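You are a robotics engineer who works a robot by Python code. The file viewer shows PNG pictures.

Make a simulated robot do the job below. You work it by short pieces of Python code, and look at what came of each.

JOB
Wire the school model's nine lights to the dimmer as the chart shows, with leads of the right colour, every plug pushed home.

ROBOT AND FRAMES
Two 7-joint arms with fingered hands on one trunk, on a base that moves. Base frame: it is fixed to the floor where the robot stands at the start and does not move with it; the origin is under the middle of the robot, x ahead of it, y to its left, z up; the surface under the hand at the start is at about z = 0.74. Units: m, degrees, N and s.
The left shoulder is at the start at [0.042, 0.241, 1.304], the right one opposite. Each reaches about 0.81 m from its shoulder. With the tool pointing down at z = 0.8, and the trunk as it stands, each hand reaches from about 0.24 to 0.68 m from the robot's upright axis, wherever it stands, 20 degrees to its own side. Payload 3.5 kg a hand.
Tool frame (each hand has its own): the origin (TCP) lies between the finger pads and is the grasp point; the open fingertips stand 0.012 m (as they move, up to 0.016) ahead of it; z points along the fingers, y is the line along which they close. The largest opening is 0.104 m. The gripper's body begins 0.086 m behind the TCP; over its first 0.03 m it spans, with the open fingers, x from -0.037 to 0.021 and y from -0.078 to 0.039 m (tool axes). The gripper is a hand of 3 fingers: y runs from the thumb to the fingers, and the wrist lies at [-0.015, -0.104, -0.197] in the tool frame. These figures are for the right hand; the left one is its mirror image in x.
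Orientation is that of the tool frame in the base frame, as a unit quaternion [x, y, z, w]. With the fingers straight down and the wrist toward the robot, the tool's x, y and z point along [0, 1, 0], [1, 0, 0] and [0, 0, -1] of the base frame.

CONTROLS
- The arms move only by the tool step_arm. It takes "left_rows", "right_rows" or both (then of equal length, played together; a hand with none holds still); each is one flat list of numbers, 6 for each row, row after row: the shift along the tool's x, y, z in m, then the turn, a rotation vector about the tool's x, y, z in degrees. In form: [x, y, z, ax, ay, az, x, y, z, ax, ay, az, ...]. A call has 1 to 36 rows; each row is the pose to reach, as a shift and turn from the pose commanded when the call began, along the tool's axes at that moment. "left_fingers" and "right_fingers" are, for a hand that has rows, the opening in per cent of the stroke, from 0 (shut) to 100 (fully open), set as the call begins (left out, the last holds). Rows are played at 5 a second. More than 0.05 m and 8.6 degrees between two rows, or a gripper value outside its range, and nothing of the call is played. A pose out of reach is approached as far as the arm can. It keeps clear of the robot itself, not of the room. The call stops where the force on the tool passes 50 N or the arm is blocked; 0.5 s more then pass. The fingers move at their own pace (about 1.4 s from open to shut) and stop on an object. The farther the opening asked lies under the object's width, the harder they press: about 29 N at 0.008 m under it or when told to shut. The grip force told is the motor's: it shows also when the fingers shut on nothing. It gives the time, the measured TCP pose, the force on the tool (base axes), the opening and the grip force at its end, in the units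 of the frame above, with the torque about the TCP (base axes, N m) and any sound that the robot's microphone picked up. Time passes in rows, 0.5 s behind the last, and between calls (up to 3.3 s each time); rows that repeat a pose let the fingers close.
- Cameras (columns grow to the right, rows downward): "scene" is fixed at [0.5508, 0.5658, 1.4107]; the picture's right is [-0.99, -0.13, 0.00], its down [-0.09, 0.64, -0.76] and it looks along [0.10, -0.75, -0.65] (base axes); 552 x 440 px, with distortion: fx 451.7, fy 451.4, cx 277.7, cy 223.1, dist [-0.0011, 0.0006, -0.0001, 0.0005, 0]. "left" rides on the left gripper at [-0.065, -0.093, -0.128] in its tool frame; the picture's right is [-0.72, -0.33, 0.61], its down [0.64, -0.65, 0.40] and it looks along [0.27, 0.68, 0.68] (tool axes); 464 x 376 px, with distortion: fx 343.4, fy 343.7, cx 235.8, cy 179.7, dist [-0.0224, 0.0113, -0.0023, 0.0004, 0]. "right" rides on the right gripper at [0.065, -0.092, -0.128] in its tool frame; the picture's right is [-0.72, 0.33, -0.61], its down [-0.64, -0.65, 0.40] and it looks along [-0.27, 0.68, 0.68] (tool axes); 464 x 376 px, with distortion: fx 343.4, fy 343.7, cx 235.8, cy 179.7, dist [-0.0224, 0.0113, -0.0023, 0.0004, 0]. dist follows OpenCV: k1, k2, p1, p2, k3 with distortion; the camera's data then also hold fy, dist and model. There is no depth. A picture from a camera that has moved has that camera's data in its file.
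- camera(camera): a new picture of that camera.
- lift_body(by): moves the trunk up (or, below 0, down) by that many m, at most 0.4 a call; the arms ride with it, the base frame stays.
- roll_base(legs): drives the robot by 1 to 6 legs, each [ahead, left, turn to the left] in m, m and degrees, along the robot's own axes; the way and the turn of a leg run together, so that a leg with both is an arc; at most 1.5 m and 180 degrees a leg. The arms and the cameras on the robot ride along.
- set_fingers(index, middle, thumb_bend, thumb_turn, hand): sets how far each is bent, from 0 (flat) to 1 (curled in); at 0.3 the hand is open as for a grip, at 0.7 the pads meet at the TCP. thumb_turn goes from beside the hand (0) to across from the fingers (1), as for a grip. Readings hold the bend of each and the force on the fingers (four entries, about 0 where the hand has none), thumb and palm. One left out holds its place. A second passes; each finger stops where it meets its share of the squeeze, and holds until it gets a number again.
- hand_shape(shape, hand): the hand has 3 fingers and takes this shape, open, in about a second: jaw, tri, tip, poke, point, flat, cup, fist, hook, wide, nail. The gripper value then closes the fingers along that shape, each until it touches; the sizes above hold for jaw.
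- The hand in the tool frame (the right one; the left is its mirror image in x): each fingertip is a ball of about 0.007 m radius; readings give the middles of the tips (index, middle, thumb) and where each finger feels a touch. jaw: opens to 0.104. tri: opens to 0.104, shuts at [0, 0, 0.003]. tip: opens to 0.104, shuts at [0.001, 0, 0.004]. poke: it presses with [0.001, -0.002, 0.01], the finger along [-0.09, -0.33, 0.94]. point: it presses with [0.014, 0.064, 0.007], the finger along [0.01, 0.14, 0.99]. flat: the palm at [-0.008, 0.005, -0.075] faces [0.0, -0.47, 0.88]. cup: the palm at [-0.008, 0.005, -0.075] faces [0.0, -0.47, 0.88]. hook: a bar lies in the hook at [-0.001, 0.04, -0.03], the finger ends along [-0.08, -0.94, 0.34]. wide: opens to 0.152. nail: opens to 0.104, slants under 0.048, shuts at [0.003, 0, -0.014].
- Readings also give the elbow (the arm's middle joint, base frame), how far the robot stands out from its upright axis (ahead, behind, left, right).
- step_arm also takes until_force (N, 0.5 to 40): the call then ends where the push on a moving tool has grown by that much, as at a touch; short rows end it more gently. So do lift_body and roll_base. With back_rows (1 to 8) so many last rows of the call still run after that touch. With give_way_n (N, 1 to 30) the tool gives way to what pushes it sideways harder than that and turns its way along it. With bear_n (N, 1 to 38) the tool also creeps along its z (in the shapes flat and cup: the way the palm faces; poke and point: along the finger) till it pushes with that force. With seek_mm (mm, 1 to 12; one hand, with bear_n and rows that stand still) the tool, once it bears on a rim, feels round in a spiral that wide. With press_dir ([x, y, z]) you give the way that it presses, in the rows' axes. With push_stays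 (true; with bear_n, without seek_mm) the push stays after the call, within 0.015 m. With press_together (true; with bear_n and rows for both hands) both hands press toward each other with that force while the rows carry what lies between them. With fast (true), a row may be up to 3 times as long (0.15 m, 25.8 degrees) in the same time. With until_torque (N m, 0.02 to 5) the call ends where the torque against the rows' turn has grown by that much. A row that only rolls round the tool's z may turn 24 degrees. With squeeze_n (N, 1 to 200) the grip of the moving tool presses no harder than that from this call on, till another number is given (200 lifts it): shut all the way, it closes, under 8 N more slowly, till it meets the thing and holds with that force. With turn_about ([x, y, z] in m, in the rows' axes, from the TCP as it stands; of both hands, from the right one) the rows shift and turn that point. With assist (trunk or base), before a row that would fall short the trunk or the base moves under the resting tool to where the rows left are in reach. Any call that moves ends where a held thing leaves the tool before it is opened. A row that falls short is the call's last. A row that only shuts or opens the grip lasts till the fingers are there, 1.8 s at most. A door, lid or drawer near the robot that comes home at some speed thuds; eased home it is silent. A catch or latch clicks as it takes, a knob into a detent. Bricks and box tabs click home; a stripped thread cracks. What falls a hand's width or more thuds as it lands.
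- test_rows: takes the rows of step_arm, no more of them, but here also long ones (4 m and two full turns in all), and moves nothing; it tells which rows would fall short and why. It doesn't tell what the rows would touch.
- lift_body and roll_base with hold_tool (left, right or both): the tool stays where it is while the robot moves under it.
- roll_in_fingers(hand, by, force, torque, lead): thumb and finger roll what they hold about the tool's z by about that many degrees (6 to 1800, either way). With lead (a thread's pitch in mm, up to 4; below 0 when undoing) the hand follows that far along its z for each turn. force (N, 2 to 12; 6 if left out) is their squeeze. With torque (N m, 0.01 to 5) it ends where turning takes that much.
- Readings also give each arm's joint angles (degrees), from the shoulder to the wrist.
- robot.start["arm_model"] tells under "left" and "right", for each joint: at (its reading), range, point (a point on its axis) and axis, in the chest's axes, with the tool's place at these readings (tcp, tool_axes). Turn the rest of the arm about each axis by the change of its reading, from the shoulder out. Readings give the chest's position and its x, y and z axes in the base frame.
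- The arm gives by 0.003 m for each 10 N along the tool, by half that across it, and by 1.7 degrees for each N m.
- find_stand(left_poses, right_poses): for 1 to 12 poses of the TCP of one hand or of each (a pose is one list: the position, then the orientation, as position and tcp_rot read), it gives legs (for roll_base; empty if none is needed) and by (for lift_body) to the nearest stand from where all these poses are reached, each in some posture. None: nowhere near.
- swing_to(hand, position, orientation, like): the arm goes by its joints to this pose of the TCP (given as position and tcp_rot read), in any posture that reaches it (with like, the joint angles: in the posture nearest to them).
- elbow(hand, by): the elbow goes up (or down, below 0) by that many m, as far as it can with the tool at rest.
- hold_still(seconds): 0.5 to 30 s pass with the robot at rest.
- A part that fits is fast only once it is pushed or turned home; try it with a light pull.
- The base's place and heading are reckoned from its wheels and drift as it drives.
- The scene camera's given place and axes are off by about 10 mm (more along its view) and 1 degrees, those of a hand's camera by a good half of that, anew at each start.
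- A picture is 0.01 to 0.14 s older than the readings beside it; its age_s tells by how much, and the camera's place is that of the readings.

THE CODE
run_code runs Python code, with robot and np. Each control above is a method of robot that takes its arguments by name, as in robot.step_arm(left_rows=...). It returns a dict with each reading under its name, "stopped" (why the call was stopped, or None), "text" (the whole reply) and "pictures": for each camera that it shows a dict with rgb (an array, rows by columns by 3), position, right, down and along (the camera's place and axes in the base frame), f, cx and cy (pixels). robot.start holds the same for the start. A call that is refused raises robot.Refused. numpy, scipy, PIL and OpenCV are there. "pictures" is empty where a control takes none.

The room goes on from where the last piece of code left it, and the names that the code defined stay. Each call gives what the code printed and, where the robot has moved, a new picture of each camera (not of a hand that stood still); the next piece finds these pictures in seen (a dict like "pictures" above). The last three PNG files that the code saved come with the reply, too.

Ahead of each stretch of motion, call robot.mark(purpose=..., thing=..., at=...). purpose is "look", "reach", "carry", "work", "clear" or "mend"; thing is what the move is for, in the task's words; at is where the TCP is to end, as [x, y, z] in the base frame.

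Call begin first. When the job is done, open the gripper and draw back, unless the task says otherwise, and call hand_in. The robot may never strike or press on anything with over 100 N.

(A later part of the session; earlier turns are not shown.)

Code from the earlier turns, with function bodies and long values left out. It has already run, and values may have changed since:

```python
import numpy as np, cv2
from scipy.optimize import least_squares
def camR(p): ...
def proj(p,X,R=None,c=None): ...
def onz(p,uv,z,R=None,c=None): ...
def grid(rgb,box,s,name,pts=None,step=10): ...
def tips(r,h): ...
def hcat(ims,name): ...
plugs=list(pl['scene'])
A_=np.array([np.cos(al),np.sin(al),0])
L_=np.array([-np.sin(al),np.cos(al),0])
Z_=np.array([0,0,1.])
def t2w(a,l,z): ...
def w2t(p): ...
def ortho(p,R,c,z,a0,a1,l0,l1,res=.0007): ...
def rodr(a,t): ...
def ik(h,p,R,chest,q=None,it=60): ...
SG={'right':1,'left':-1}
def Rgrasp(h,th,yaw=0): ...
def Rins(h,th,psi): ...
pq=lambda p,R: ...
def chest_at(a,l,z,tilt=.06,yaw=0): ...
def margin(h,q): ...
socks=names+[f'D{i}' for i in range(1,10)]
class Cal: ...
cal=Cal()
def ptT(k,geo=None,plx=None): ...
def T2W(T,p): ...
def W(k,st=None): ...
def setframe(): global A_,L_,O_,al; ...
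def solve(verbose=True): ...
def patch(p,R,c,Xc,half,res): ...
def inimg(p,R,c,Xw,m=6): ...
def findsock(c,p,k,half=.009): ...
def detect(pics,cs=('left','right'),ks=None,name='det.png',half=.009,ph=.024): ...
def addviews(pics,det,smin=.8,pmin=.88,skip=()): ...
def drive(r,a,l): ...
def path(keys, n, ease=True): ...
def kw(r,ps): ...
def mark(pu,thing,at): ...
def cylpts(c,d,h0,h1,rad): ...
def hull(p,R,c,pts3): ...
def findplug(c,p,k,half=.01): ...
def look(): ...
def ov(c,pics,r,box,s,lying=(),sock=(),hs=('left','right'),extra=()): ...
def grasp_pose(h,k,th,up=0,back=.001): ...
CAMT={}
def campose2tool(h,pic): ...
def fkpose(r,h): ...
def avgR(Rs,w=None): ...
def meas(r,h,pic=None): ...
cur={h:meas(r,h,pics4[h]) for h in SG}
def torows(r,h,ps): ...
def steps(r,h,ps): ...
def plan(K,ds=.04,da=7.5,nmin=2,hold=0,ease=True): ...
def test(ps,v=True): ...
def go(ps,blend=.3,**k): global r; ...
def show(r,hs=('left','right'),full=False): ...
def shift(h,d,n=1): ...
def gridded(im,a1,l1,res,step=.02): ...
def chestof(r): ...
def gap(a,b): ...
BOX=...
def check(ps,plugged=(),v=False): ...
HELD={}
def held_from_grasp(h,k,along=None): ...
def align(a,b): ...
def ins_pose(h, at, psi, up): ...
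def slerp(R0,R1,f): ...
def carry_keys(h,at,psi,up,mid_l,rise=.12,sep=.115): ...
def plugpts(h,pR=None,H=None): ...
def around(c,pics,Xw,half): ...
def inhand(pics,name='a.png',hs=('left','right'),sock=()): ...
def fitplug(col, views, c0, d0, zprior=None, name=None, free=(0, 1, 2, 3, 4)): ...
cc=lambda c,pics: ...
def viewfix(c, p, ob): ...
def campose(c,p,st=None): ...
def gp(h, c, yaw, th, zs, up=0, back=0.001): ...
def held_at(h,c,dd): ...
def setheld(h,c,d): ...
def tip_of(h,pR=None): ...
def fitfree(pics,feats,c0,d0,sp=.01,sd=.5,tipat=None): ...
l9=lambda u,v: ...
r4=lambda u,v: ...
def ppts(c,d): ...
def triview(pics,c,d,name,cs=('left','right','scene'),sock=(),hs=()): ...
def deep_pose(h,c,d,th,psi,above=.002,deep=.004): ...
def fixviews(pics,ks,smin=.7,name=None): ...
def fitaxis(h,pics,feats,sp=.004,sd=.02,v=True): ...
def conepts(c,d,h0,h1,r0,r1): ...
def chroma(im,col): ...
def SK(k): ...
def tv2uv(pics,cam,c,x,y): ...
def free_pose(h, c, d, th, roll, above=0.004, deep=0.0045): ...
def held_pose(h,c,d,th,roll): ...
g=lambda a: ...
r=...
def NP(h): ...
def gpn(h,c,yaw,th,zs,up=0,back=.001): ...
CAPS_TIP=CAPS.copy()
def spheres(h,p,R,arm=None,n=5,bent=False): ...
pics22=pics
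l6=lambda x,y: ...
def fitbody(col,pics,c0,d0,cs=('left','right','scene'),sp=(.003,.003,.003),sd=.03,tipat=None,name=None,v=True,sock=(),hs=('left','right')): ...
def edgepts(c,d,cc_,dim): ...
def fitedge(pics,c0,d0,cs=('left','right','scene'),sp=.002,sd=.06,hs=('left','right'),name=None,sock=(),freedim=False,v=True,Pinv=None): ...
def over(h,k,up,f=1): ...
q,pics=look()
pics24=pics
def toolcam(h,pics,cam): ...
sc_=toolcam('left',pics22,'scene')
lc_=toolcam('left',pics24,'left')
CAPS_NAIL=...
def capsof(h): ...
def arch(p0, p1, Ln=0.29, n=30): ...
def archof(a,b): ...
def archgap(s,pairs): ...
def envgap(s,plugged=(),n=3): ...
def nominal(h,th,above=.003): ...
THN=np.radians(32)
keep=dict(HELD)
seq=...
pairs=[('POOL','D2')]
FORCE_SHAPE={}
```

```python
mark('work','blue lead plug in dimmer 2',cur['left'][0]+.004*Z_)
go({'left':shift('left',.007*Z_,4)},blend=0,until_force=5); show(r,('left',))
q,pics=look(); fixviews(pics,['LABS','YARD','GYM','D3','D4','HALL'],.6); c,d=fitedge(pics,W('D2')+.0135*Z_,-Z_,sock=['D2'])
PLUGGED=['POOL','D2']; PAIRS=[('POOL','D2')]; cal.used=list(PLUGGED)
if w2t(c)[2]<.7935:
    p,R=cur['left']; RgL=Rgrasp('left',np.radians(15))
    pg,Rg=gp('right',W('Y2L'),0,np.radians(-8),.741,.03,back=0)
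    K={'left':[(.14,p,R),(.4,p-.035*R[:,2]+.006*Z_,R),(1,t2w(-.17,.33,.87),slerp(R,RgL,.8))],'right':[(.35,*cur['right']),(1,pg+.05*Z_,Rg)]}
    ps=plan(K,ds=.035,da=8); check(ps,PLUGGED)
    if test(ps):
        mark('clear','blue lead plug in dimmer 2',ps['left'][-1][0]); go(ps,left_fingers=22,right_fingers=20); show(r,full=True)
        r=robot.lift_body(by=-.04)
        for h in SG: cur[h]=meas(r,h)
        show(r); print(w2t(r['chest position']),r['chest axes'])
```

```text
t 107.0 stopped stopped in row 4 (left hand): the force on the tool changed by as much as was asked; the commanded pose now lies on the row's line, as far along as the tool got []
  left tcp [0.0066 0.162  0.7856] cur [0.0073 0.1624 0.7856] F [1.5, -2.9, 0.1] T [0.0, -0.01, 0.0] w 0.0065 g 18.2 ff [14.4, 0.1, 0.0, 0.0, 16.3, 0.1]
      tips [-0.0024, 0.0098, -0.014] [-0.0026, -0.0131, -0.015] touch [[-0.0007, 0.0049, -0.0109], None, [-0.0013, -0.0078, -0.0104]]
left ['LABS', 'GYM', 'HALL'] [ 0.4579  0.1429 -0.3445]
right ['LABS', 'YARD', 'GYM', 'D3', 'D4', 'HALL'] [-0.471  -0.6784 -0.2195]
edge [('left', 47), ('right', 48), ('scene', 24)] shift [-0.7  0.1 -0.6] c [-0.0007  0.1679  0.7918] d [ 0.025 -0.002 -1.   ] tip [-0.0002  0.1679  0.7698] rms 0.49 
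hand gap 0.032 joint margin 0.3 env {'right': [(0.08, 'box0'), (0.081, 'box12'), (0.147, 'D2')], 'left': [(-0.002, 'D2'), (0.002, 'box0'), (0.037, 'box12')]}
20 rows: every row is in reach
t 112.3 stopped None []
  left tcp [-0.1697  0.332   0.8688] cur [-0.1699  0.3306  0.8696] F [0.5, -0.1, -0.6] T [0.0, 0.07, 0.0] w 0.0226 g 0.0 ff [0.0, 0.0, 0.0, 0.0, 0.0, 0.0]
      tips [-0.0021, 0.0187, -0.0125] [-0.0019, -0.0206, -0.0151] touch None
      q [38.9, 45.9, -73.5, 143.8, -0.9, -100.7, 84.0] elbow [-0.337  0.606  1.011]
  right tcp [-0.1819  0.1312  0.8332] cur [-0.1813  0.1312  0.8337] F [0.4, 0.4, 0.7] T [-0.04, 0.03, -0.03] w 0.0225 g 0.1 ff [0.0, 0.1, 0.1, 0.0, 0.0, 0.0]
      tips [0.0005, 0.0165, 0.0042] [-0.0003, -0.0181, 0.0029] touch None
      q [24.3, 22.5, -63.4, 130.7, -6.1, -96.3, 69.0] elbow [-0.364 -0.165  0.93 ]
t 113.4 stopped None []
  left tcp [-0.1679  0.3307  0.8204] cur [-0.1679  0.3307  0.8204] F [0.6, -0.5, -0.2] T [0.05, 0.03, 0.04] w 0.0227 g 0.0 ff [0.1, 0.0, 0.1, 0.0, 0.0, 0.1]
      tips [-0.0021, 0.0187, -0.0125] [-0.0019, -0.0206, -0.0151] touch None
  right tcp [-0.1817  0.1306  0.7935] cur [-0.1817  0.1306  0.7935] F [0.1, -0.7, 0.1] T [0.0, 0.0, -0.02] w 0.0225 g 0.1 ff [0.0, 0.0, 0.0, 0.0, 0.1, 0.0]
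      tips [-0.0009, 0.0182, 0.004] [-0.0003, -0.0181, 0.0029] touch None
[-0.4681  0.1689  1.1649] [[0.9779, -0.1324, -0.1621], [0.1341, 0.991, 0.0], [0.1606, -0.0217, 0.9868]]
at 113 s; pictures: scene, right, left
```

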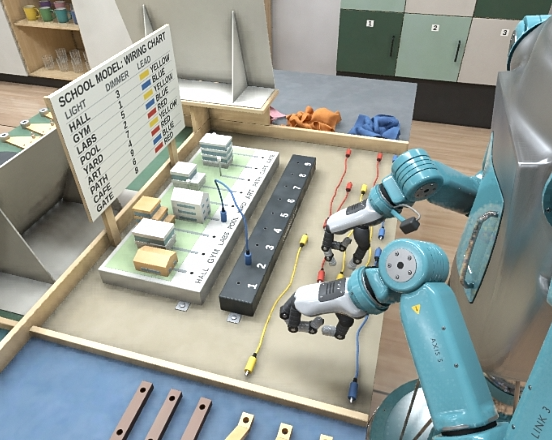

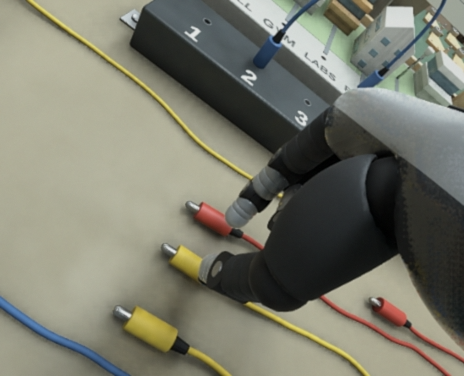

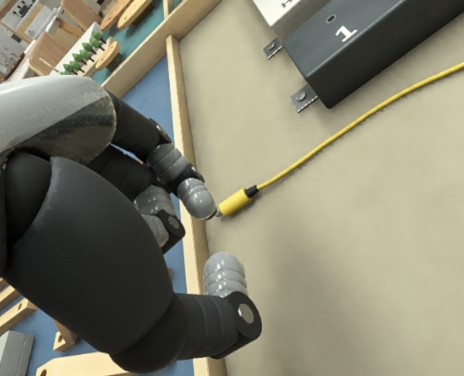

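```python
pics=dict(seen); det=detect(pics,ks=['D1','D3','Y1L','R1L','Y3L','R2L']); addviews(pics,det,smin=.65,pmin=.86); solve(False)
pg,Rg=gp('right',W('Y2L'),0,np.radians(-8),.741,0.0005,back=0)
pL,RL=cur['left']; pL2=t2w(-.17,.385,.83)
ps=plan({'right':[(.6,pg+.018*Z_,Rg),(1,pg,Rg)],'left':[(1,pL2,RL)]},ds=.012); check(ps,PLUGGED)
ps2={'right':[(pg+.05*L_,Rg)],'left':[(pL2,RL)]}; check(ps2)
if test(ps):
    mark('reach','yellow lead',pg); go(ps); show(r,('right',))
    go({'right':shift('right',[0,0,0],1)},right_fingers=0,squeeze_n=4); show(r,('right',))
    p,R=cur['right']; ps=plan({'right':[(.25,p+.004*Z_+.008*L_,R),(.8,p+.004*Z_+.046*L_,R),(1,p+.05*L_+.0005*Z_,R)]},ds=.015)
    mark('carry','yellow lead',ps['right'][-1][0]); go(ps); show(r,('right',))
```

```text
hand gap 0.04 joint margin -33.4 env {'right': [(0.002, 'box12'), (0.097, 'box0'), (0.137, 'D2')], 'left': [(0.074, 'box11'), (0.087, 'box12'), (0.13, 'box0')]}
hand gap 0.055 joint margin -33.5 env {'right': [(0.002, 'box12'), (0.097, 'box0'), (0.189, 'box11')], 'left': [(0.074, 'box11'), (0.095, 'box12'), (0.165, 'box0')]}
6 rows: left hand would fall short: row 1, 2, 3, 4, 5, 6 (row 1: joint 4 at its end (1 is at the shoulder); short by 0.004 m and 0.0 degrees; the last pose is in reach with the trunk moved by 0.05 m; with assist the robot looks for a place from which the rows are in reach)
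left fingertips at the last pose, as now bent (base frame): [[0.587, 0.191, 0.844], [0.561, 0.202, 0.875], [0.548, 0.191, 0.842]]
right fingertips at the last pose, as now bent (base frame): [[0.542, -0.059, 0.751], [0.518, -0.072, 0.8], [0.507, -0.054, 0.752]]
at 113 s; pictures: scene, det.png
```

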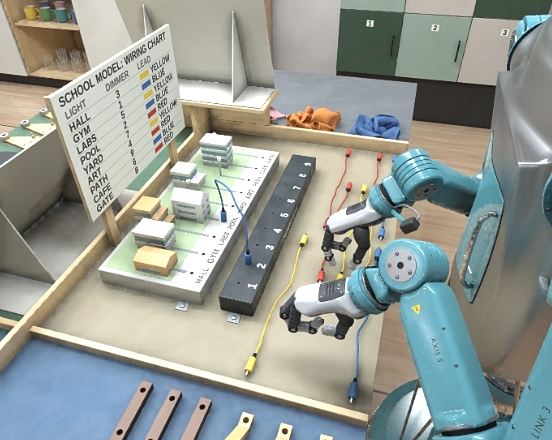

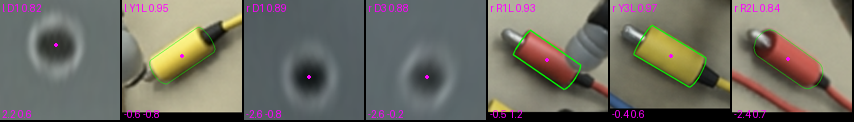

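```python
pL2=t2w(-.11,.365,.80); RL=Rgrasp('left',np.radians(15))
ps=plan({'right':[(.6,pg+.018*Z_,Rg),(1,pg,Rg)],'left':[(1,pL2,RL)]},ds=.017); check(ps,PLUGGED)
ps2={'right':[(pg+.05*L_,Rg)],'left':[(pL2,RL)]}; check(ps2)
if test(ps):
    mark('reach','yellow lead',pg); go(ps); show(r,full=True)
    go({'right':shift('right',[0,0,0],1)},right_fingers=0,squeeze_n=4); show(r,('right',))
    p,R=cur['right']; ps=plan({'right':[(.25,p+.004*Z_+.008*L_,R),(.8,p+.004*Z_+.046*L_,R),(1,p+.05*L_+.0005*Z_,R)]},ds=.015)
    mark('carry','yellow lead',ps['right'][-1][0]); go(ps); show(r,('right',))
```

```text
hand gap 0.036 joint margin 1.3 env {'right': [(0.002, 'box12'), (0.097, 'box0'), (0.137, 'D2')], 'left': [(0.054, 'box11'), (0.066, 'box12'), (0.097, 'box0')]}
hand gap 0.039 joint margin 14.4 env {'right': [(0.002, 'box12'), (0.097, 'box0'), (0.189, 'box11')], 'left': [(0.054, 'box11'), (0.066, 'box12'), (0.097, 'box0')]}
6 rows: every row is in reach
t 115.1 stopped None []
  left tcp [-0.1097  0.3653  0.8   ] cur [-0.1099  0.3651  0.8   ] F [-0.4, 0.3, -0.5] T [0.0, -0.02, 0.04] w 0.0227 g 0.1 ff [0.0, 0.0, 0.1, 0.0, 0.1, 0.0]
      tips [-0.0021, 0.0187, -0.0125] [-0.0019, -0.0206, -0.0151] touch None
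      q [22.0, 29.2, -42.4, 129.2, -5.3, -100.6, 39.6] elbow [-0.369  0.543  0.902]
  right tcp [-0.1796  0.1302  0.7545] cur [-0.1806  0.1309  0.7545] F [-1.0, -0.2, 0.3] T [-0.03, -0.01, -0.01] w 0.0225 g 0.1 ff [0.1, 0.0, 0.1, 0.0, 0.1, 0.0]
      tips [-0.0009, 0.0182, 0.004] [-0.0003, -0.0181, 0.0029] touch None
      q [4.3, 12.8, -47.6, 126.4, -18.2, -83.6, 50.1] elbow [-0.456 -0.119  0.862]
t 116.6 stopped None []
  right tcp [-0.1797  0.13    0.7545] cur [-0.1803  0.1307  0.7545] F [0.1, 0.4, 0.2] T [0.01, -0.01, 0.02] w 0.0097 g 4.2 ff [3.1, 0.0, 0.0, 0.0, 3.1, 0.0]
      tips [0.0012, 0.0094, 0.0037] [0.0001, -0.0119, 0.0031] touch [[0.0012, 0.0051, 0.0052], None, [-0.0001, -0.0058, 0.0046]]
t 118.6 stopped None []
  right tcp [-0.1798  0.1807  0.7543] cur [-0.1802  0.1807  0.7548] F [0.1, -0.1, 0.1] T [-0.01, 0.01, 0.0] w 0.0097 g 4.3 ff [2.9, 0.0, 0.0, 0.0, 2.8, 0.1]
      tips [0.0012, 0.0094, 0.0037] [0.0001, -0.0119, 0.0031] touch [[0.0007, 0.0053, 0.0049], None, [-0.0001, -0.0059, 0.0052]]
at 119 s; pictures: scene, right, left
```

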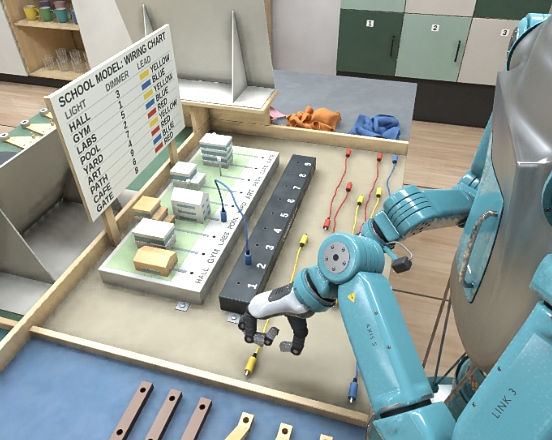

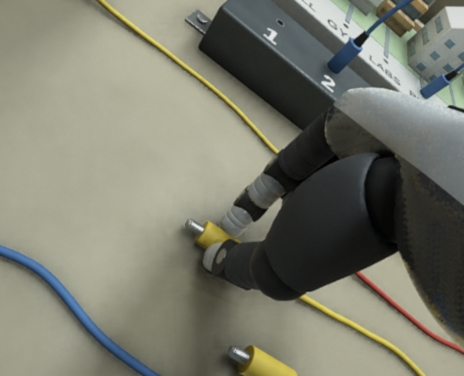

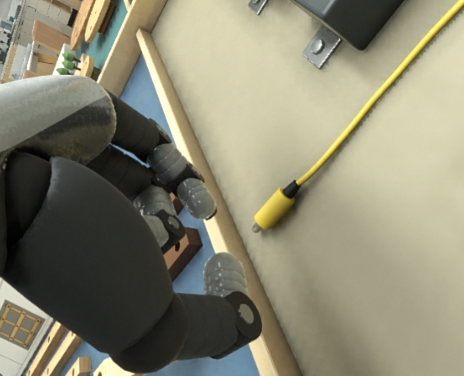

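```python
ZT=.741
def hoverg(h,c,up,yaw=0,th=None): return gpn(h,c,yaw,THN if th is None else th,ZT,up,back=.003)
cYL=W('Y2L')+.05*L_; cYR=W('Y2R')+.046*L_
p,R=cur['right']; pR=hoverg('right',cYR,.06); pL=hoverg('left',cYL,.05)
K={'right':[(.1,p,R),(.3,p+.04*Z_-.01*L_,R),(1,*pR)],'left':[(.3,*cur['left']),(1,*pL)]}
ps=plan(K,ds=.045,da=8); check(ps,PLUGGED)
if test(ps):
    mark('reach','yellow lead',pR[0]); go(ps,right_fingers=20,left_fingers=20); r=robot.hand_shape(shape='nail',hand='right'); show(r,full=True)
    q,pics=look()
    im=gridded(ortho(pics['scene'],*campose('scene',pics['scene']),.747,-.28,-.04,-.25,.25,.0004),-.04,.25,.0004); im.save('a.png')
```

```text
hand gap 0.023 joint margin 2.3 env {'right': [(0.002, 'box12'), (0.097, 'box0'), (0.132, 'D2')], 'left': [(0.053, 'box12'), (0.054, 'box11'), (0.064, 'box0')]}
15 rows: every row is in reach
t 125.5 stopped None []
  left tcp [-0.1811  0.1889  0.788 ] cur [-0.181   0.1887  0.7893] F [-0.2, -0.1, -0.4] T [-0.02, -0.01, 0.01] w 0.0214 g 0.2 ff [0.0, 0.1, 0.0, 0.1, 0.0, 0.0]
      tips [-0.002, 0.0179, -0.0127] [-0.0019, -0.0201, -0.0148] touch None
      q [81.6, -9.8, -116.9, 103.1, 47.3, -115.6, 108.4] elbow [-0.174  0.331  1.06 ]
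  right tcp [-0.1804 -0.1577  0.7993] cur [-0.1815 -0.1586  0.7996] F [0.2, 0.1, 1.0] T [-0.02, 0.01, 0.0] w 0.0993 g 0.0 ff [0.0, 0.0, 0.1, 0.0, 0.0, 0.0]
      tips [-0.0002, 0.0546, 0.0043] [0.0005, -0.0577, 0.0025] touch None
      q [-3.1, 44.7, -28.3, 141.2, -16.6, -95.8, 32.4] elbow [-0.472 -0.273  0.941]
at 126 s; pictures: scene, right, left, a.png
```

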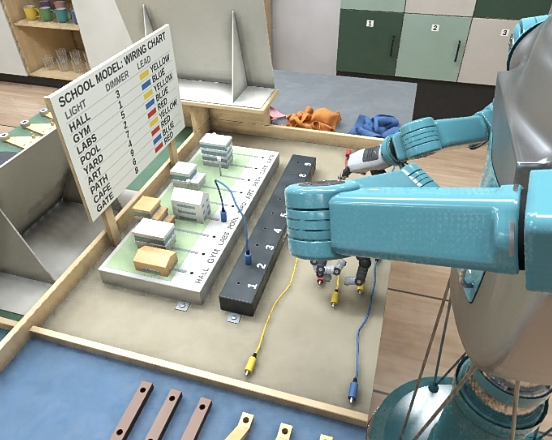

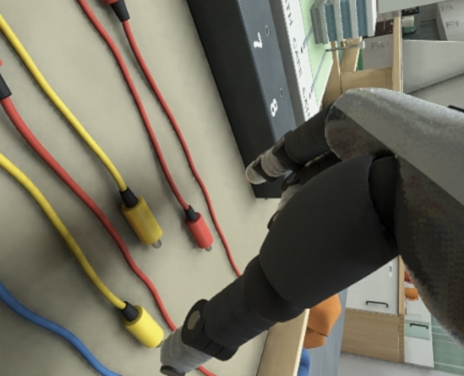

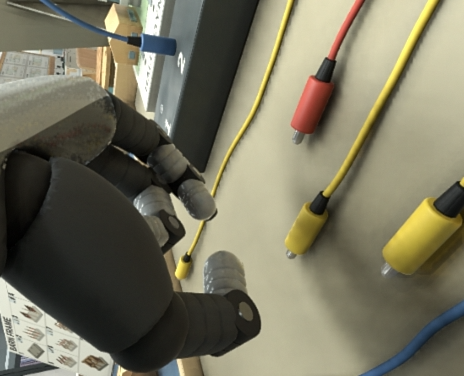

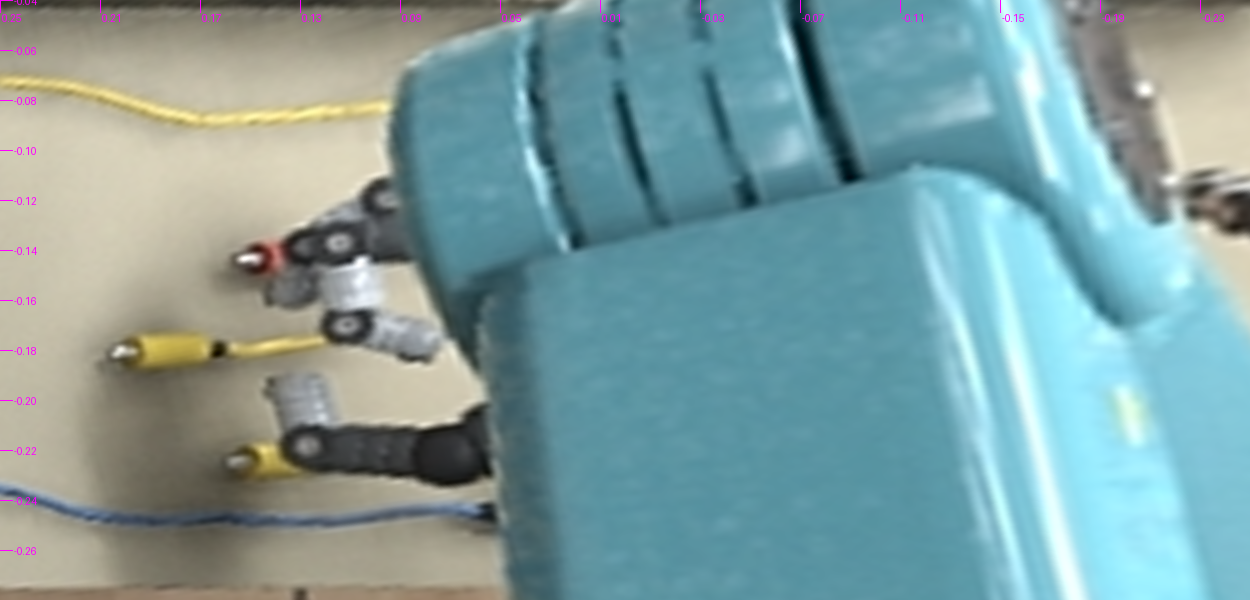

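```python
cal.lying=[k for k in plugs if k[:2] not in('B1','Y2')]
def refs(pics,ks,name=None,smin=.7,pmin=.86):
    det=detect(pics,ks=ks,name=name)
    for c in det:
        ob={k:d['uv'] for k,d in det[c].items() if d['sc']>(smin if k in socks else pmin)}
        if ob: print(c,list(ob),(viewfix(c,pics[c],ob)[:3]*1e3).round(1))
refs(pics,['R1L','Y3L','Y1L','R1R','Y3R','D7','D8'],'det.png')
def lying(h,pics,uv=None,c0=None,yaw=0):
    if uv is not None: c0=onz(pics[h],uv,cal.geo[4],*campose(h,pics[h]))[0]
    c0=np.r_[c0[:2],cal.geo[4]]; d0=rodr(Z_,yaw)@(-SG[h]*L_)
    for i in range(2): c0,d0=fitedge(pics,c0,d0,cs=(h,),sd=.1,Pinv=np.diag([1/.003,1/.003,1/.0003]),v=i); d0[2]=0; d0/=np.linalg.norm(d0); c0[2]=cal.geo[4]
    e=-SG[h]*L_; return c0,np.arctan2(np.cross(e,d0)[2],e@d0),fitedge.ims[0]
cYL,yL,i1=lying('left',pics,(305,229)); cYR,yR,i2=lying('right',pics,(142,220)); hcat([i1,i2],'a.png'); print(np.degrees([yL,yR]))
ps=plan({'left':[(.6,*hoverg('left',cYL,.014,yL)),(1,*hoverg('left',cYL,-.002,yL))],'right':[(.6,*hoverg('right',cYR,.014,yR)),(1,*hoverg('right',cYR,-.002,yR))]},ds=.012); check(ps,PLUGGED); test(ps)
```

```text
left ['R1L'] [-0.2 -0.5 -0.5]
right ['D7', 'D8'] [0.2 0.2 0.5]
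edge [('left', 58)] shift [-0.  -0.   0.2] c [-0.1812  0.1822  0.7472] d [-0.037  0.999 -0.001] tip [-0.182   0.2042  0.7472] rms 0.65 
edge [('right', 59)] shift [ 0. -0. -0.] c [-0.1819 -0.1456  0.7469] d [-0.017 -1.    -0.023] tip [-0.1822 -0.1676  0.7464] rms 0.7 
[ 2.0924 -0.9753]
hand gap 0.043 joint margin 3.3 env {'right': [(0.001, 'box12'), (0.087, 'box0'), (0.19, 'box1')], 'left': [(0.001, 'box12'), (0.086, 'box0'), (0.122, 'D2')]}
8 rows: every row is in reach
at 126 s; pictures: scene, det.png, a.png
```

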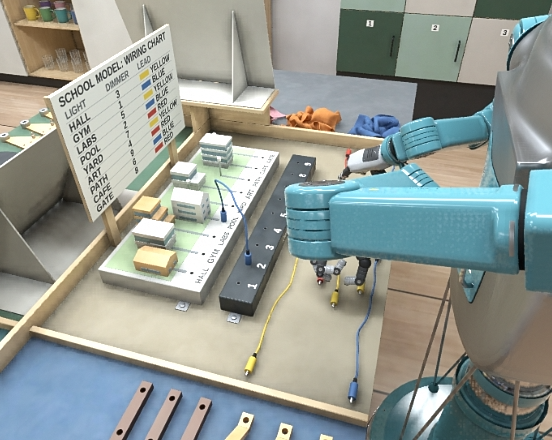

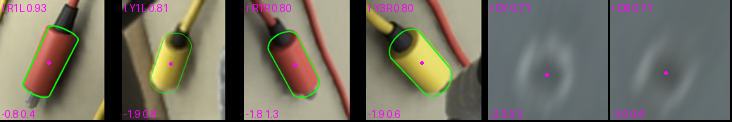

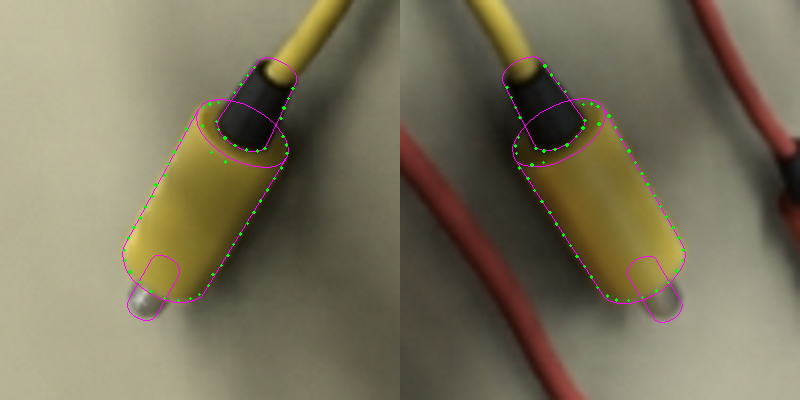

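```python
mark('reach','yellow lead',ps['right'][-1][0]); go(ps,blend=0,right_fingers=20,left_fingers=20); show(r)
for h in SG: print(h,w2t(tips(r,h))[[0,2]])
```

```text
t 127.6 stopped None []
  left tcp [-0.1813  0.188   0.7374] cur [-0.1814  0.1891  0.7378] F [0.5, 1.0, 2.7] T [0.0, -0.02, 0.01] w 0.0214 g 0.0 ff [2.6, 0.0, 0.0, 0.0, 0.3, 0.0]
      tips [-0.002, 0.0179, -0.0127] [-0.0019, -0.0201, -0.0148] touch [[-0.0061, 0.0141, -0.0058], None, [-0.0084, -0.0145, -0.0079]]
  right tcp [-0.1823 -0.1526  0.7385] cur [-0.182  -0.1525  0.7378] F [0.3, -0.3, 0.7] T [0.0, 0.01, -0.03] w 0.0222 g 0.1 ff [0.0, 0.0, 0.0, 0.0, 0.0, 0.0]
      tips [0.0027, 0.0165, -0.0138] [0.0022, -0.0193, -0.0146] touch None
right [[-0.1658 -0.1438  0.7494]
 [-0.2016 -0.1432  0.7502]]
left [[-0.1634  0.1797  0.7474]
 [-0.2013  0.1774  0.7492]]
at 128 s; pictures: scene, right, left
```

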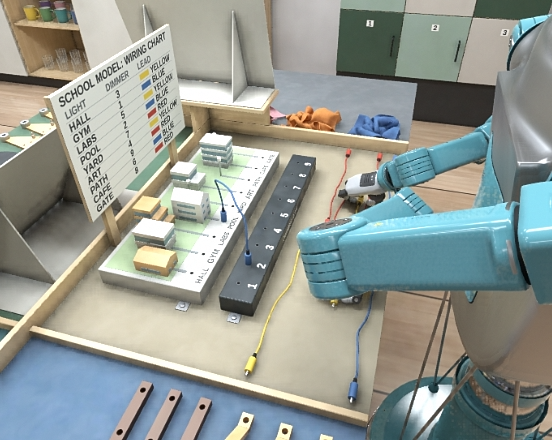

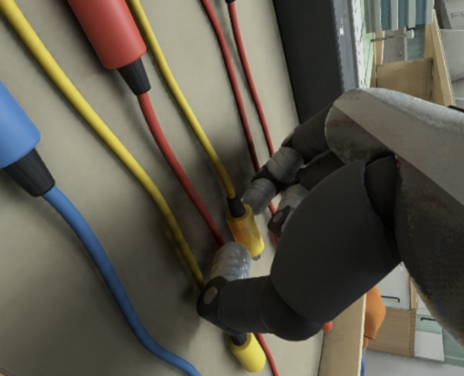

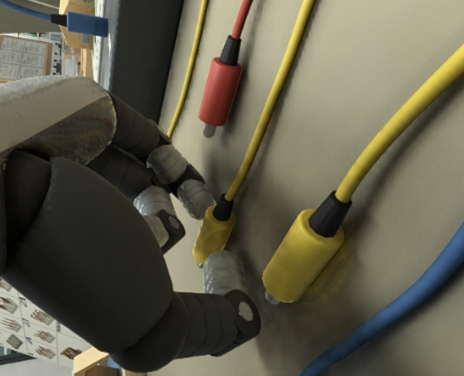

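```python
go({'right':shift('right',-.002*Z_,1)*2,'left':shift('left',[0,0,0],2)},blend=0,left_fingers=0,right_fingers=0,squeeze_n=10); show(r)
q,pics=look()
def heldfit(h,pics,c0=None,d0=None,cs=None,sd=.04,sock=(),sp=.0015):
    p,R=cur[h]
    if c0 is None: c0,d0=p+R@HELD[h]['c'],R@HELD[h]['d']
    for i in range(2): c0,d0=fitedge(pics,c0,d0,cs=cs or('left','right','scene'),sd=sd,sp=sp,sock=sock,v=i)
    return c0,d0
ims=[]
for h,c0,y_ in(('left',cYL,yL),('right',cYR,yR)):
    c,d=heldfit(h,pics,c0,rodr(Z_,y_)@(-SG[h]*L_),cs=(h,),sp=.001); ims+=fitedge.ims; HELD[h]=dict(th=THN); setheld(h,c,d); print(HELD[h])
hcat(ims,'a.png')
```

```text
t 128.6 stopped None []
  left tcp [-0.1811  0.1877  0.738 ] cur [-0.1814  0.1891  0.7378] F [0.5, 0.3, 1.7] T [-0.01, 0.03, -0.01] w 0.0093 g 9.3 ff [3.1, 0.0, 0.0, 0.1, 1.1, 0.0]
      tips [-0.0031, 0.0097, -0.0129] [-0.0021, -0.0149, -0.0144] touch [[-0.0051, 0.005, -0.0099], None, [-0.0031, -0.0078, -0.0126]]
  right tcp [-0.1823 -0.1527  0.7383] cur [-0.182  -0.1525  0.7358] F [-0.3, -1.2, 4.8] T [0.05, -0.01, 0.02] w 0.0098 g 9.7 ff [4.1, 0.0, 0.0, 0.0, 1.4, 0.0]
      tips [0.0034, 0.01, -0.014] [0.0022, -0.0144, -0.0153] touch [[0.0057, 0.0059, -0.0085], None, [0.0028, -0.0071, -0.0139]]
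edge [('left', 42)] shift [-0.1 -0.3  0.1] c [-0.1836  0.1808  0.7466] d [ 0.013  0.999 -0.037] tip [-0.1833  0.2028  0.7458] rms 0.61 
{'c': array([-0.0023, -0.0024, -0.0118]), 'd': array([0.827 , 0.0496, 0.56  ]), 'th': np.float64(0.5585053606381855)}
edge [('right', 30)] shift [-0.8 -3.3  0.3] c [-0.1831 -0.1496  0.746 ] d [-0.176 -0.976  0.126] tip [-0.1869 -0.1711  0.7488] rms 1.0 
{'c': array([-0.003 , -0.0011, -0.0102]), 'd': array([-0.897 , -0.1597,  0.4121]), 'th': np.float64(0.5585053606381855)}
at 129 s; pictures: scene, right, left, a.png
```

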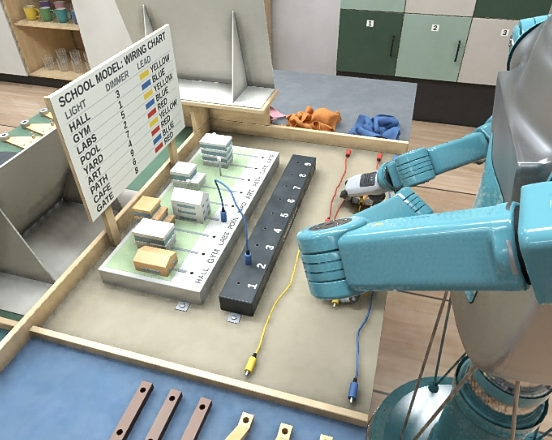

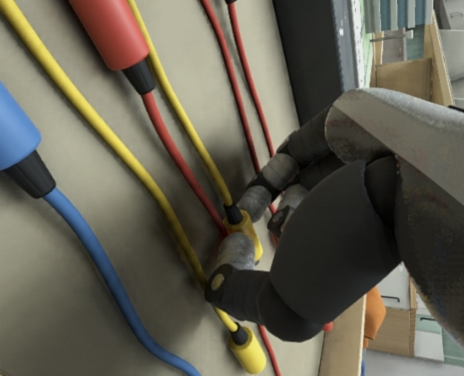

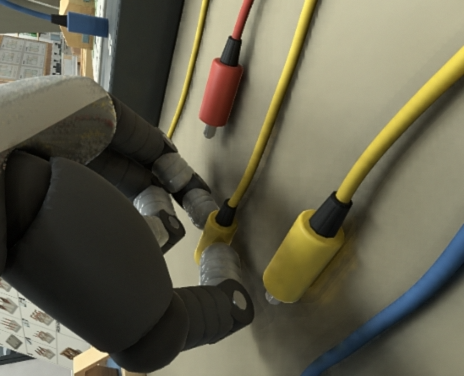

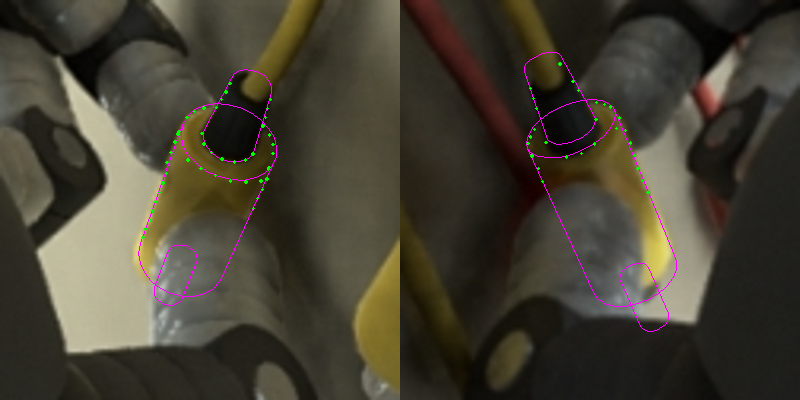

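```python
for h in SG: HELD[h]=nominal(h,THN)
def plugc(h,pR=None):
    p,R=pR or cur[h]; return p+R@HELD[h]['c']
def via(h,Rend,pts):
    # pts: (u, plug centre in world, share of the turn)
    R0=cur[h][1]; out=[]
    for u,c,f in pts: R=slerp(R0,Rend,f); out.append((u,np.array(c)-R@HELD[h]['c'],R))
    return out
def TP(a,l,hh): return t2w(a,l,cal.geo[3]+hh)
def check(ps,plugged=None,v=False,lead=False):
    plugged=PLUGGED if plugged is None else plugged
    ch=chestof(r); n=len(next(iter(ps.values()))); q={h:np.radians(r[h+'_joint angles']) for h in SG}; gs=[];eg={h:{} for h in SG};mg=[];ds=[];ag={h:{} for h in SG}; lg={}
    for i in range(n):
        s={};pp={}
        for h in SG:
            p,R=ps[h][i] if h in ps else cur[h]; q[h],e,pts=ik(h,p,R,ch,q[h],it=25); s[h]=spheres(h,p,R,pts); mg.append(margin(h,q[h]).min() if e<.002 else -e*1e3); pp[h]=p+R@(HELD[h]['c']-.0235*HELD[h]['d'])
            for d,nm in envgap(s[h],plugged): eg[h][nm]=min((d,i),eg[h].get(nm,(9,0)))
            for d,nm in archgap(s[h],PAIRS): ag[h][nm]=min((d,i),ag[h].get(nm,(9,0)))
        gs.append(gap(s['left'],s['right'])); ds.append(np.linalg.norm(pp['left']-pp['right']))
    print(n,'rows; hand gap',np.round(gs,3) if v else round(min(gs),3),'joint margin',round(min(mg),1))
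    for h in ps: print('   ',h,'env',sorted((d,k) for k,d in eg[h].items())[:3],'arch',sorted((d,k) for k,d in ag[h].items())[:2])
    if v or lead: print('    boot spread',np.round(ds,3))
def hov(h,k,psi,up): 
    p,R=ins_pose(h,W(k),psi,up); return plugc(h,(p,R)),R
cl,Rl=hov('left','LABS',70,.010); cr,Rr=hov('right','D5',40,.02); l0,r0=plugc('left'),plugc('right')
K={'left':via('left',Rl,[(.13,l0+.026*Z_-.003*L_,.06),(.42,TP(-.11,.205,.09),.62),(.62,TP(.01,.225,.125),.92),(.8,TP(.092,.16,.085),1),(1,cl,1)]),
   'right':via('right',Rr,[(.13,r0+.026*Z_+.006*L_,.06),(.42,TP(-.14,-.04,.09),.62),(.62,TP(-.06,.01,.125),.92),(.8,TP(-.012,.0,.095),1),(1,cr,1)])}
ps=plan(K,ds=.04,da=8); check(ps,lead=True); test(ps)
```

```text
31 rows; hand gap 0.042 joint margin -42.7
    left env [((0.004, 0), 'box12'), ((0.023, 30), 'box1'), ((0.027, 30), 'D2')] arch [((0.006, 30), 'POOL')]
    right env [((0.002, 0), 'box12'), ((0.033, 30), 'box0'), ((0.057, 30), 'box1')] arch [((0.105, 29), 'POOL')]
    boot spread [0.28  0.279 0.277 0.275 0.273 0.271 0.268 0.262 0.255 0.246 0.237 0.228 0.223 0.219 0.215 0.213 0.214 0.217 0.221 0.218 0.21  0.202 0.193 0.184 0.175 0.168
 0.162 0.157 0.153 0.151 0.149]
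31 rows: right hand would fall short: row 10, 11, 12, 13, 14, 15, 16, 17 (row 10: joint 4 at its end (1 is at the shoulder); short by 0.02 m and 6.0 degrees; another posture of the arm reaches the last pose; with assist the robot looks for a place from which the rows are in reach)
left fingertips at the last pose, as now bent (base frame): [[0.806, -0.109, 0.813], [0.785, -0.076, 0.822], [0.782, -0.112, 0.814]]
right fingertips at the last pose, as now bent (base frame): [[0.686, -0.223, 0.825], [0.648, -0.23, 0.833], [0.672, -0.205, 0.825]]
at 129 s; pictures: scene
```

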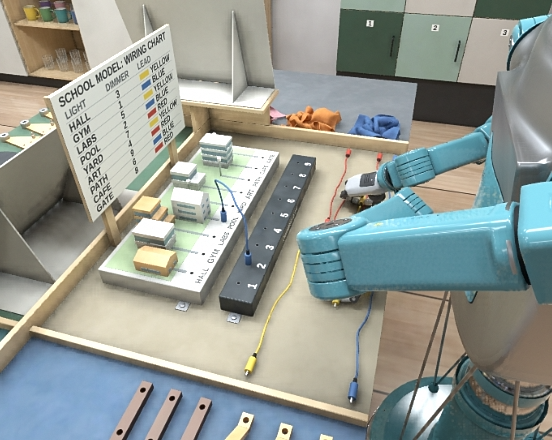

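```python
K={'left':via('left',Rl,[(.13,l0+.026*Z_-.003*L_,.06),(.42,TP(-.085,.2,.075),.62),(.62,TP(.015,.22,.12),.92),(.8,TP(.092,.16,.085),1),(1,cl,1)]),
   'right':via('right',Rr,[(.13,r0+.026*Z_+.006*L_+.004*A_,.06),(.42,TP(-.08,-.045,.055),.62),(.62,TP(-.02,.0,.09),.92),(.8,TP(-.003,.0,.085),1),(1,cr,1)])}
ps=plan(K,ds=.04,da=8); check(ps,lead=True)
if test(ps):
    cut=7; rest={h:p[cut:] for h,p in ps.items()}
    mark('carry','yellow lead',ps['left'][-1][0]); go({h:[cur[h]]+p[:cut] for h,p in ps.items()},blend=0); show(r,full=True)
```

```text
31 rows; hand gap 0.042 joint margin 1.0
    left env [((0.004, 0), 'box12'), ((0.023, 30), 'box1'), ((0.027, 30), 'D2')] arch [((0.006, 30), 'POOL')]
    right env [((0.002, 0), 'box12'), ((0.033, 30), 'box0'), ((0.057, 30), 'box1')] arch [((0.105, 26), 'POOL')]
    boot spread [0.28  0.279 0.277 0.275 0.273 0.271 0.268 0.262 0.254 0.245 0.236 0.228 0.222 0.218 0.215 0.212 0.212 0.216 0.22  0.215 0.205 0.196 0.188 0.18  0.173 0.166
 0.161 0.157 0.154 0.151 0.149]
31 rows: every row is in reach
t 131.2 stopped None []
  left tcp [-0.1777  0.1854  0.7721] cur [-0.1778  0.1858  0.7737] F [-0.2, 0.7, -0.5] T [0.0, -0.01, -0.02] w 0.0092 g 4.4 ff [3.8, 0.0, 0.0, 0.1, 3.7, 0.0]
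      tips [-0.0036, 0.0107, -0.0141] [-0.0026, -0.013, -0.0155] touch [[-0.0017, 0.0047, -0.0117], None, [-0.0016, -0.0075, -0.0128]]
      q [74.8, -1.2, -112.3, 108.8, 34.1, -113.9, 112.4] elbow [-0.18   0.377  1.025]
  right tcp [-0.1729 -0.1394  0.7708] cur [-0.1721 -0.1389  0.7703] F [-0.6, -0.2, 0.1] T [0.02, -0.02, 0.02] w 0.0075 g 4.7 ff [4.6, 0.0, 0.0, 0.0, 4.4, 0.1]
      tips [0.0033, 0.0101, -0.0136] [0.002, -0.0129, -0.0147] touch [[0.0023, 0.0046, -0.0106], None, [0.0022, -0.0078, -0.0128]]
      q [-8.2, 41.0, -24.6, 137.4, -17.2, -85.7, 44.3] elbow [-0.491 -0.26   0.931]
at 131 s; pictures: scene, right, left
```

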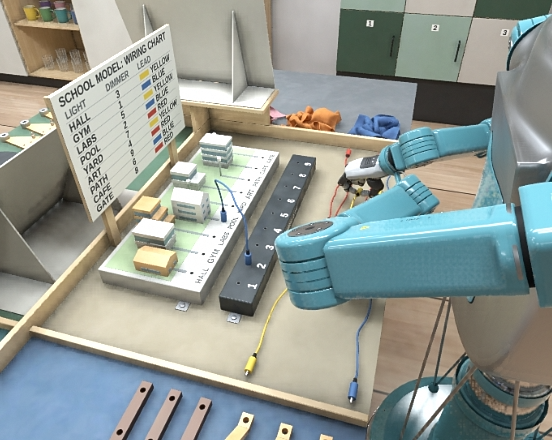

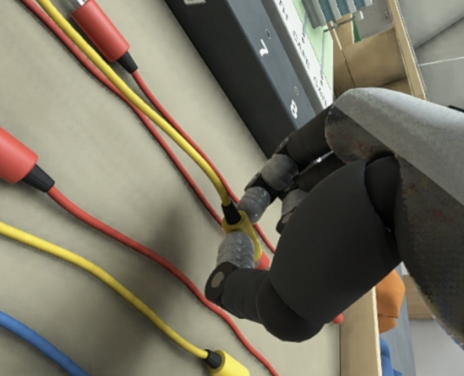

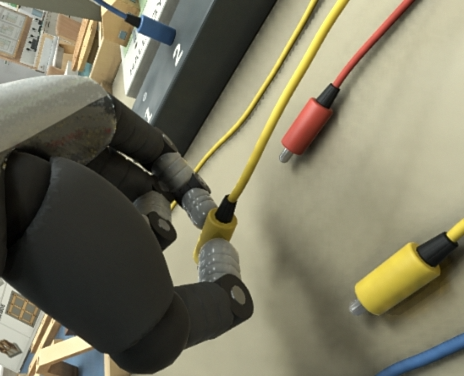

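```python
import inspect
show(r,full=True)
check(rest,lead=True); test(rest)
```

```text
t 131.2 stopped None []
  left tcp [-0.1777  0.1854  0.7721] cur [-0.1778  0.1858  0.7737] F [-0.2, 0.7, -0.5] T [0.0, -0.01, -0.02] w 0.0092 g 4.4 ff [3.8, 0.0, 0.0, 0.1, 3.7, 0.0]
      tips [-0.0036, 0.0107, -0.0141] [-0.0026, -0.013, -0.0155] touch [[-0.0017, 0.0047, -0.0117], None, [-0.0016, -0.0075, -0.0128]]
      q [74.8, -1.2, -112.3, 108.8, 34.1, -113.9, 112.4] elbow [-0.18   0.377  1.025]
  right tcp [-0.1729 -0.1394  0.7708] cur [-0.1721 -0.1389  0.7703] F [-0.6, -0.2, 0.1] T [0.02, -0.02, 0.02] w 0.0075 g 4.7 ff [4.6, 0.0, 0.0, 0.0, 4.4, 0.1]
      tips [0.0033, 0.0101, -0.0136] [0.002, -0.0129, -0.0147] touch [[0.0023, 0.0046, -0.0106], None, [0.0022, -0.0078, -0.0128]]
      q [-8.2, 41.0, -24.6, 137.4, -17.2, -85.7, 44.3] elbow [-0.491 -0.26   0.931]
24 rows; hand gap 0.058 joint margin 4.3
    left env [((0.023, 23), 'box1'), ((0.027, 23), 'D2'), ((0.029, 20), 'box3')] arch [((0.006, 23), 'POOL')]
    right env [((0.033, 23), 'box0'), ((0.042, 0), 'box12'), ((0.057, 23), 'box1')] arch [((0.105, 19), 'POOL')]
    boot spread [0.262 0.254 0.245 0.236 0.228 0.222 0.218 0.215 0.212 0.212 0.216 0.22  0.215 0.205 0.196 0.188 0.18  0.173 0.166 0.161 0.157 0.154 0.151 0.149]
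24 rows: every row is in reach
at 131 s; pictures: scene
```

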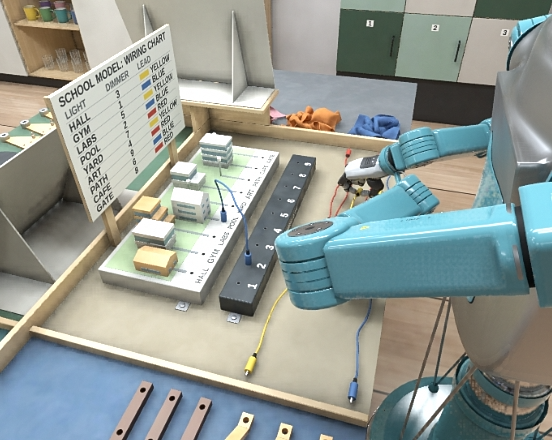

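```python
mark('carry','yellow lead to LABS and dimmer 5',rest['left'][-1][0])
go(rest); show(r,full=True)
q,pics=look()
fixviews(pics,['HALL','GYM','LABS','YARD','ART','D1','D3','D4','D5','D6','D7'],.6,name='det.png')
c,d=heldfit('left',pics,sock=['LABS']); im1=list(fitedge.ims)
c2,d2=heldfit('right',pics,sock=['D5']); im2=list(fitedge.ims)
hcat(im1,'a.png'); hcat(im2,'b.png')
print(w2t(W('LABS')),w2t(W('D5')))
```

```text
t 136.4 stopped None []
  left tcp [0.1002 0.1053 0.8034] cur [0.1003 0.1059 0.8037] F [0.1, -1.1, -0.5] T [0.0, 0.0, 0.0] w 0.0081 g 4.4 ff [4.3, 0.1, 0.1, 0.1, 4.2, 0.0]
      tips [-0.0031, 0.0104, -0.0139] [-0.002, -0.0145, -0.0153] touch [[-0.0022, 0.0048, -0.0125], None, [-0.0032, -0.0075, -0.0134]]
      q [62.5, 13.4, -85.8, 70.9, -10.2, -31.4, 147.9] elbow [-0.207  0.454  0.983]
  right tcp [0.0054 0.0038 0.8147] cur [0.0057 0.0037 0.8141] F [0.3, -0.4, 0.6] T [0.0, -0.01, -0.04] w 0.0075 g 4.7 ff [4.5, 0.0, 0.0, 0.0, 4.5, 0.0]
      tips [0.0033, 0.0101, -0.0136] [0.002, -0.0129, -0.0147] touch [[0.0021, 0.0044, -0.0112], None, [0.0017, -0.0079, -0.0121]]
      q [2.5, 12.2, -17.5, 114.9, -20.9, -45.6, 102.1] elbow [-0.455 -0.129  0.865]
left ['YARD'] [ 0.3638  0.5624 -0.3815]
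right ['LABS', 'YARD', 'ART', 'D4'] [ 0.4212 -1.1297  0.3703]
edge [('left', 45), ('right', 45), ('scene', 4)] shift [-0.  0. -0.] c [0.0969 0.1137 0.8085] d [-0.021  0.056 -0.998] tip [0.0964 0.1149 0.7865] rms 0.37 
edge [('right', 39), ('scene', 31)] shift [-0.5  0.1 -2.1] c [-0.0013  0.0003  0.8168] d [-0.018 -0.047 -0.999] tip [-0.0017 -0.0007  0.7949] rms 0.36 
[0.097  0.1122 0.779 ] [0.    0.    0.779]
at 136 s; pictures: scene, right, left, det.png, a.png, b.png
```

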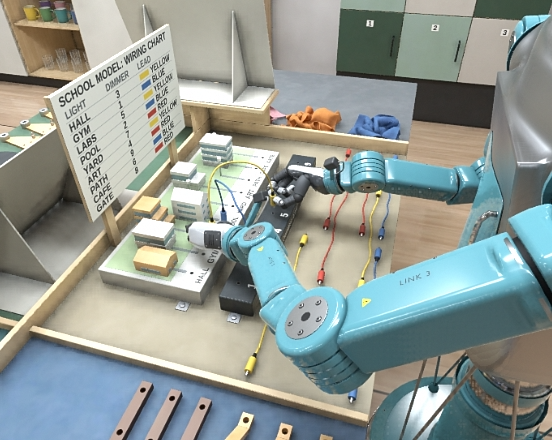

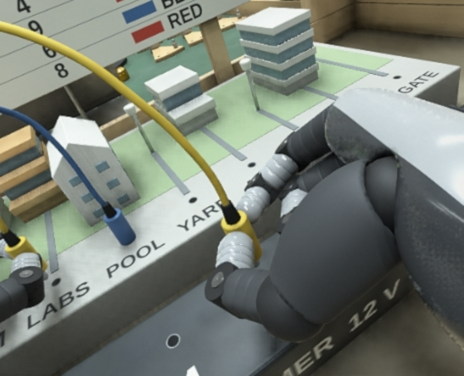

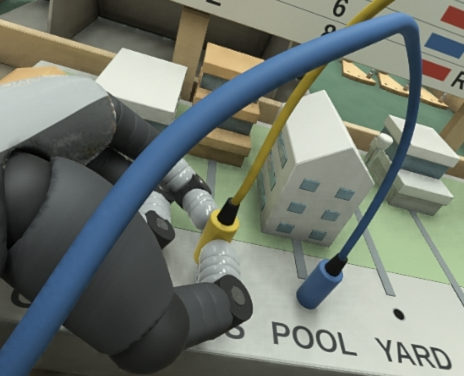

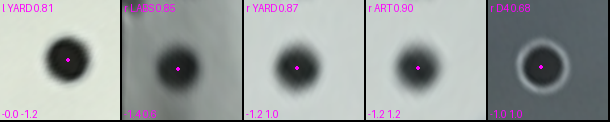

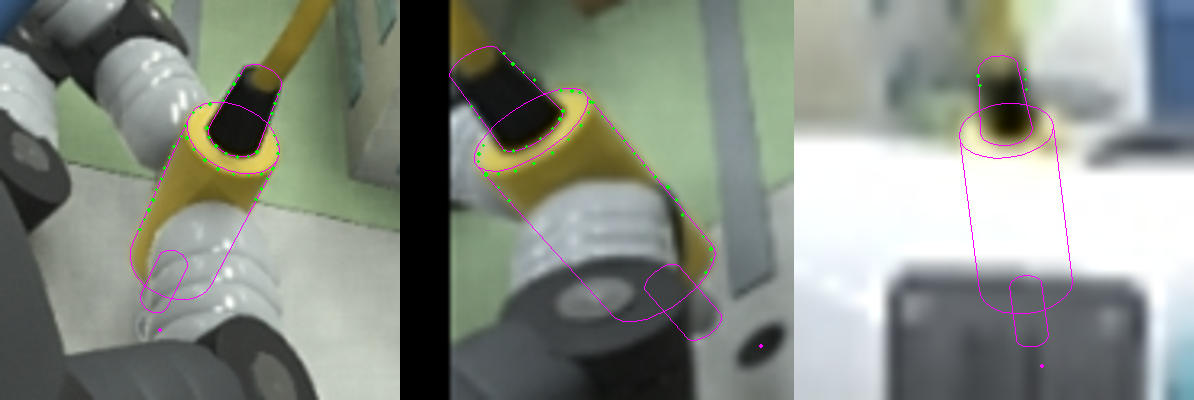

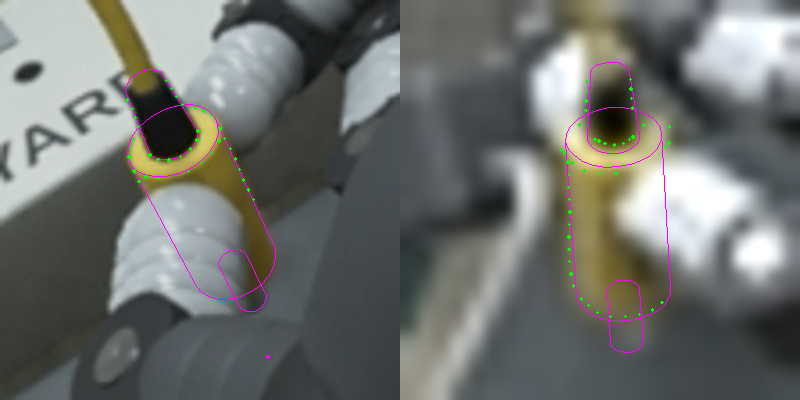

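```python
setheld('left',c,d); setheld('right',c2,d2)
def enter(h,k,f0=.4):
    ps=plan({h:[(f0,*over(h,k,.0025)),(1,*over(h,k,-.006))]},ds=.002,ease=False)
    mark('carry',f'plug into {k}',ps[h][-1][0])
    go(ps,blend=0,until_force=3.5,squeeze_n=12,**{h+'_fingers':0}); show(r,(h,))
    p,R=cur[h]; t=p+R@(HELD[h]['c']+.022*HELD[h]['d']); print('tip rel socket',((w2t(t)-w2t(W(k)))*1e3).round(1))
    return (t-W(k))[2]
enter('left','LABS')
q,pics=look()
fixviews(pics,['HALL','GYM','YARD','ART','D1','D3','D4','D6','D7'],.6)
c,d=heldfit('left',pics,sock=['LABS']); hcat(fitedge.ims,'a.png')
```

```text
t 138.9 stopped stopped in row 8 (left hand): the force on the tool changed by as much as was asked; the commanded pose now lies on the row's line, as far along as the tool got []
  left tcp [0.101  0.1044 0.7923] cur [0.1006 0.1042 0.7923] F [-0.3, -0.2, 1.3] T [0.02, 0.0, -0.01] w 0.0081 g 10.2 ff [8.8, 0.0, 0.1, 0.0, 8.8, 0.0]
      tips [-0.0031, 0.0104, -0.0139] [-0.0034, -0.0131, -0.0152] touch [[-0.0005, 0.0052, -0.0117], None, [-0.0001, -0.0082, -0.0117]]
tip rel socket [ 0.2  0.1 -4.4]
left ['YARD'] [ 0.2691 -0.4523  0.7911]
right ['YARD', 'ART', 'D4'] [ 0.493  -0.8083  0.3467]
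edge [('left', 47), ('right', 46), ('scene', 9)] shift [ 0. -0.  0.] c [0.0986 0.1134 0.7975] d [ 0.023 -0.033 -0.999] tip [0.0991 0.1127 0.7755] rms 0.55
at 139 s; pictures: scene, left, a.png
```

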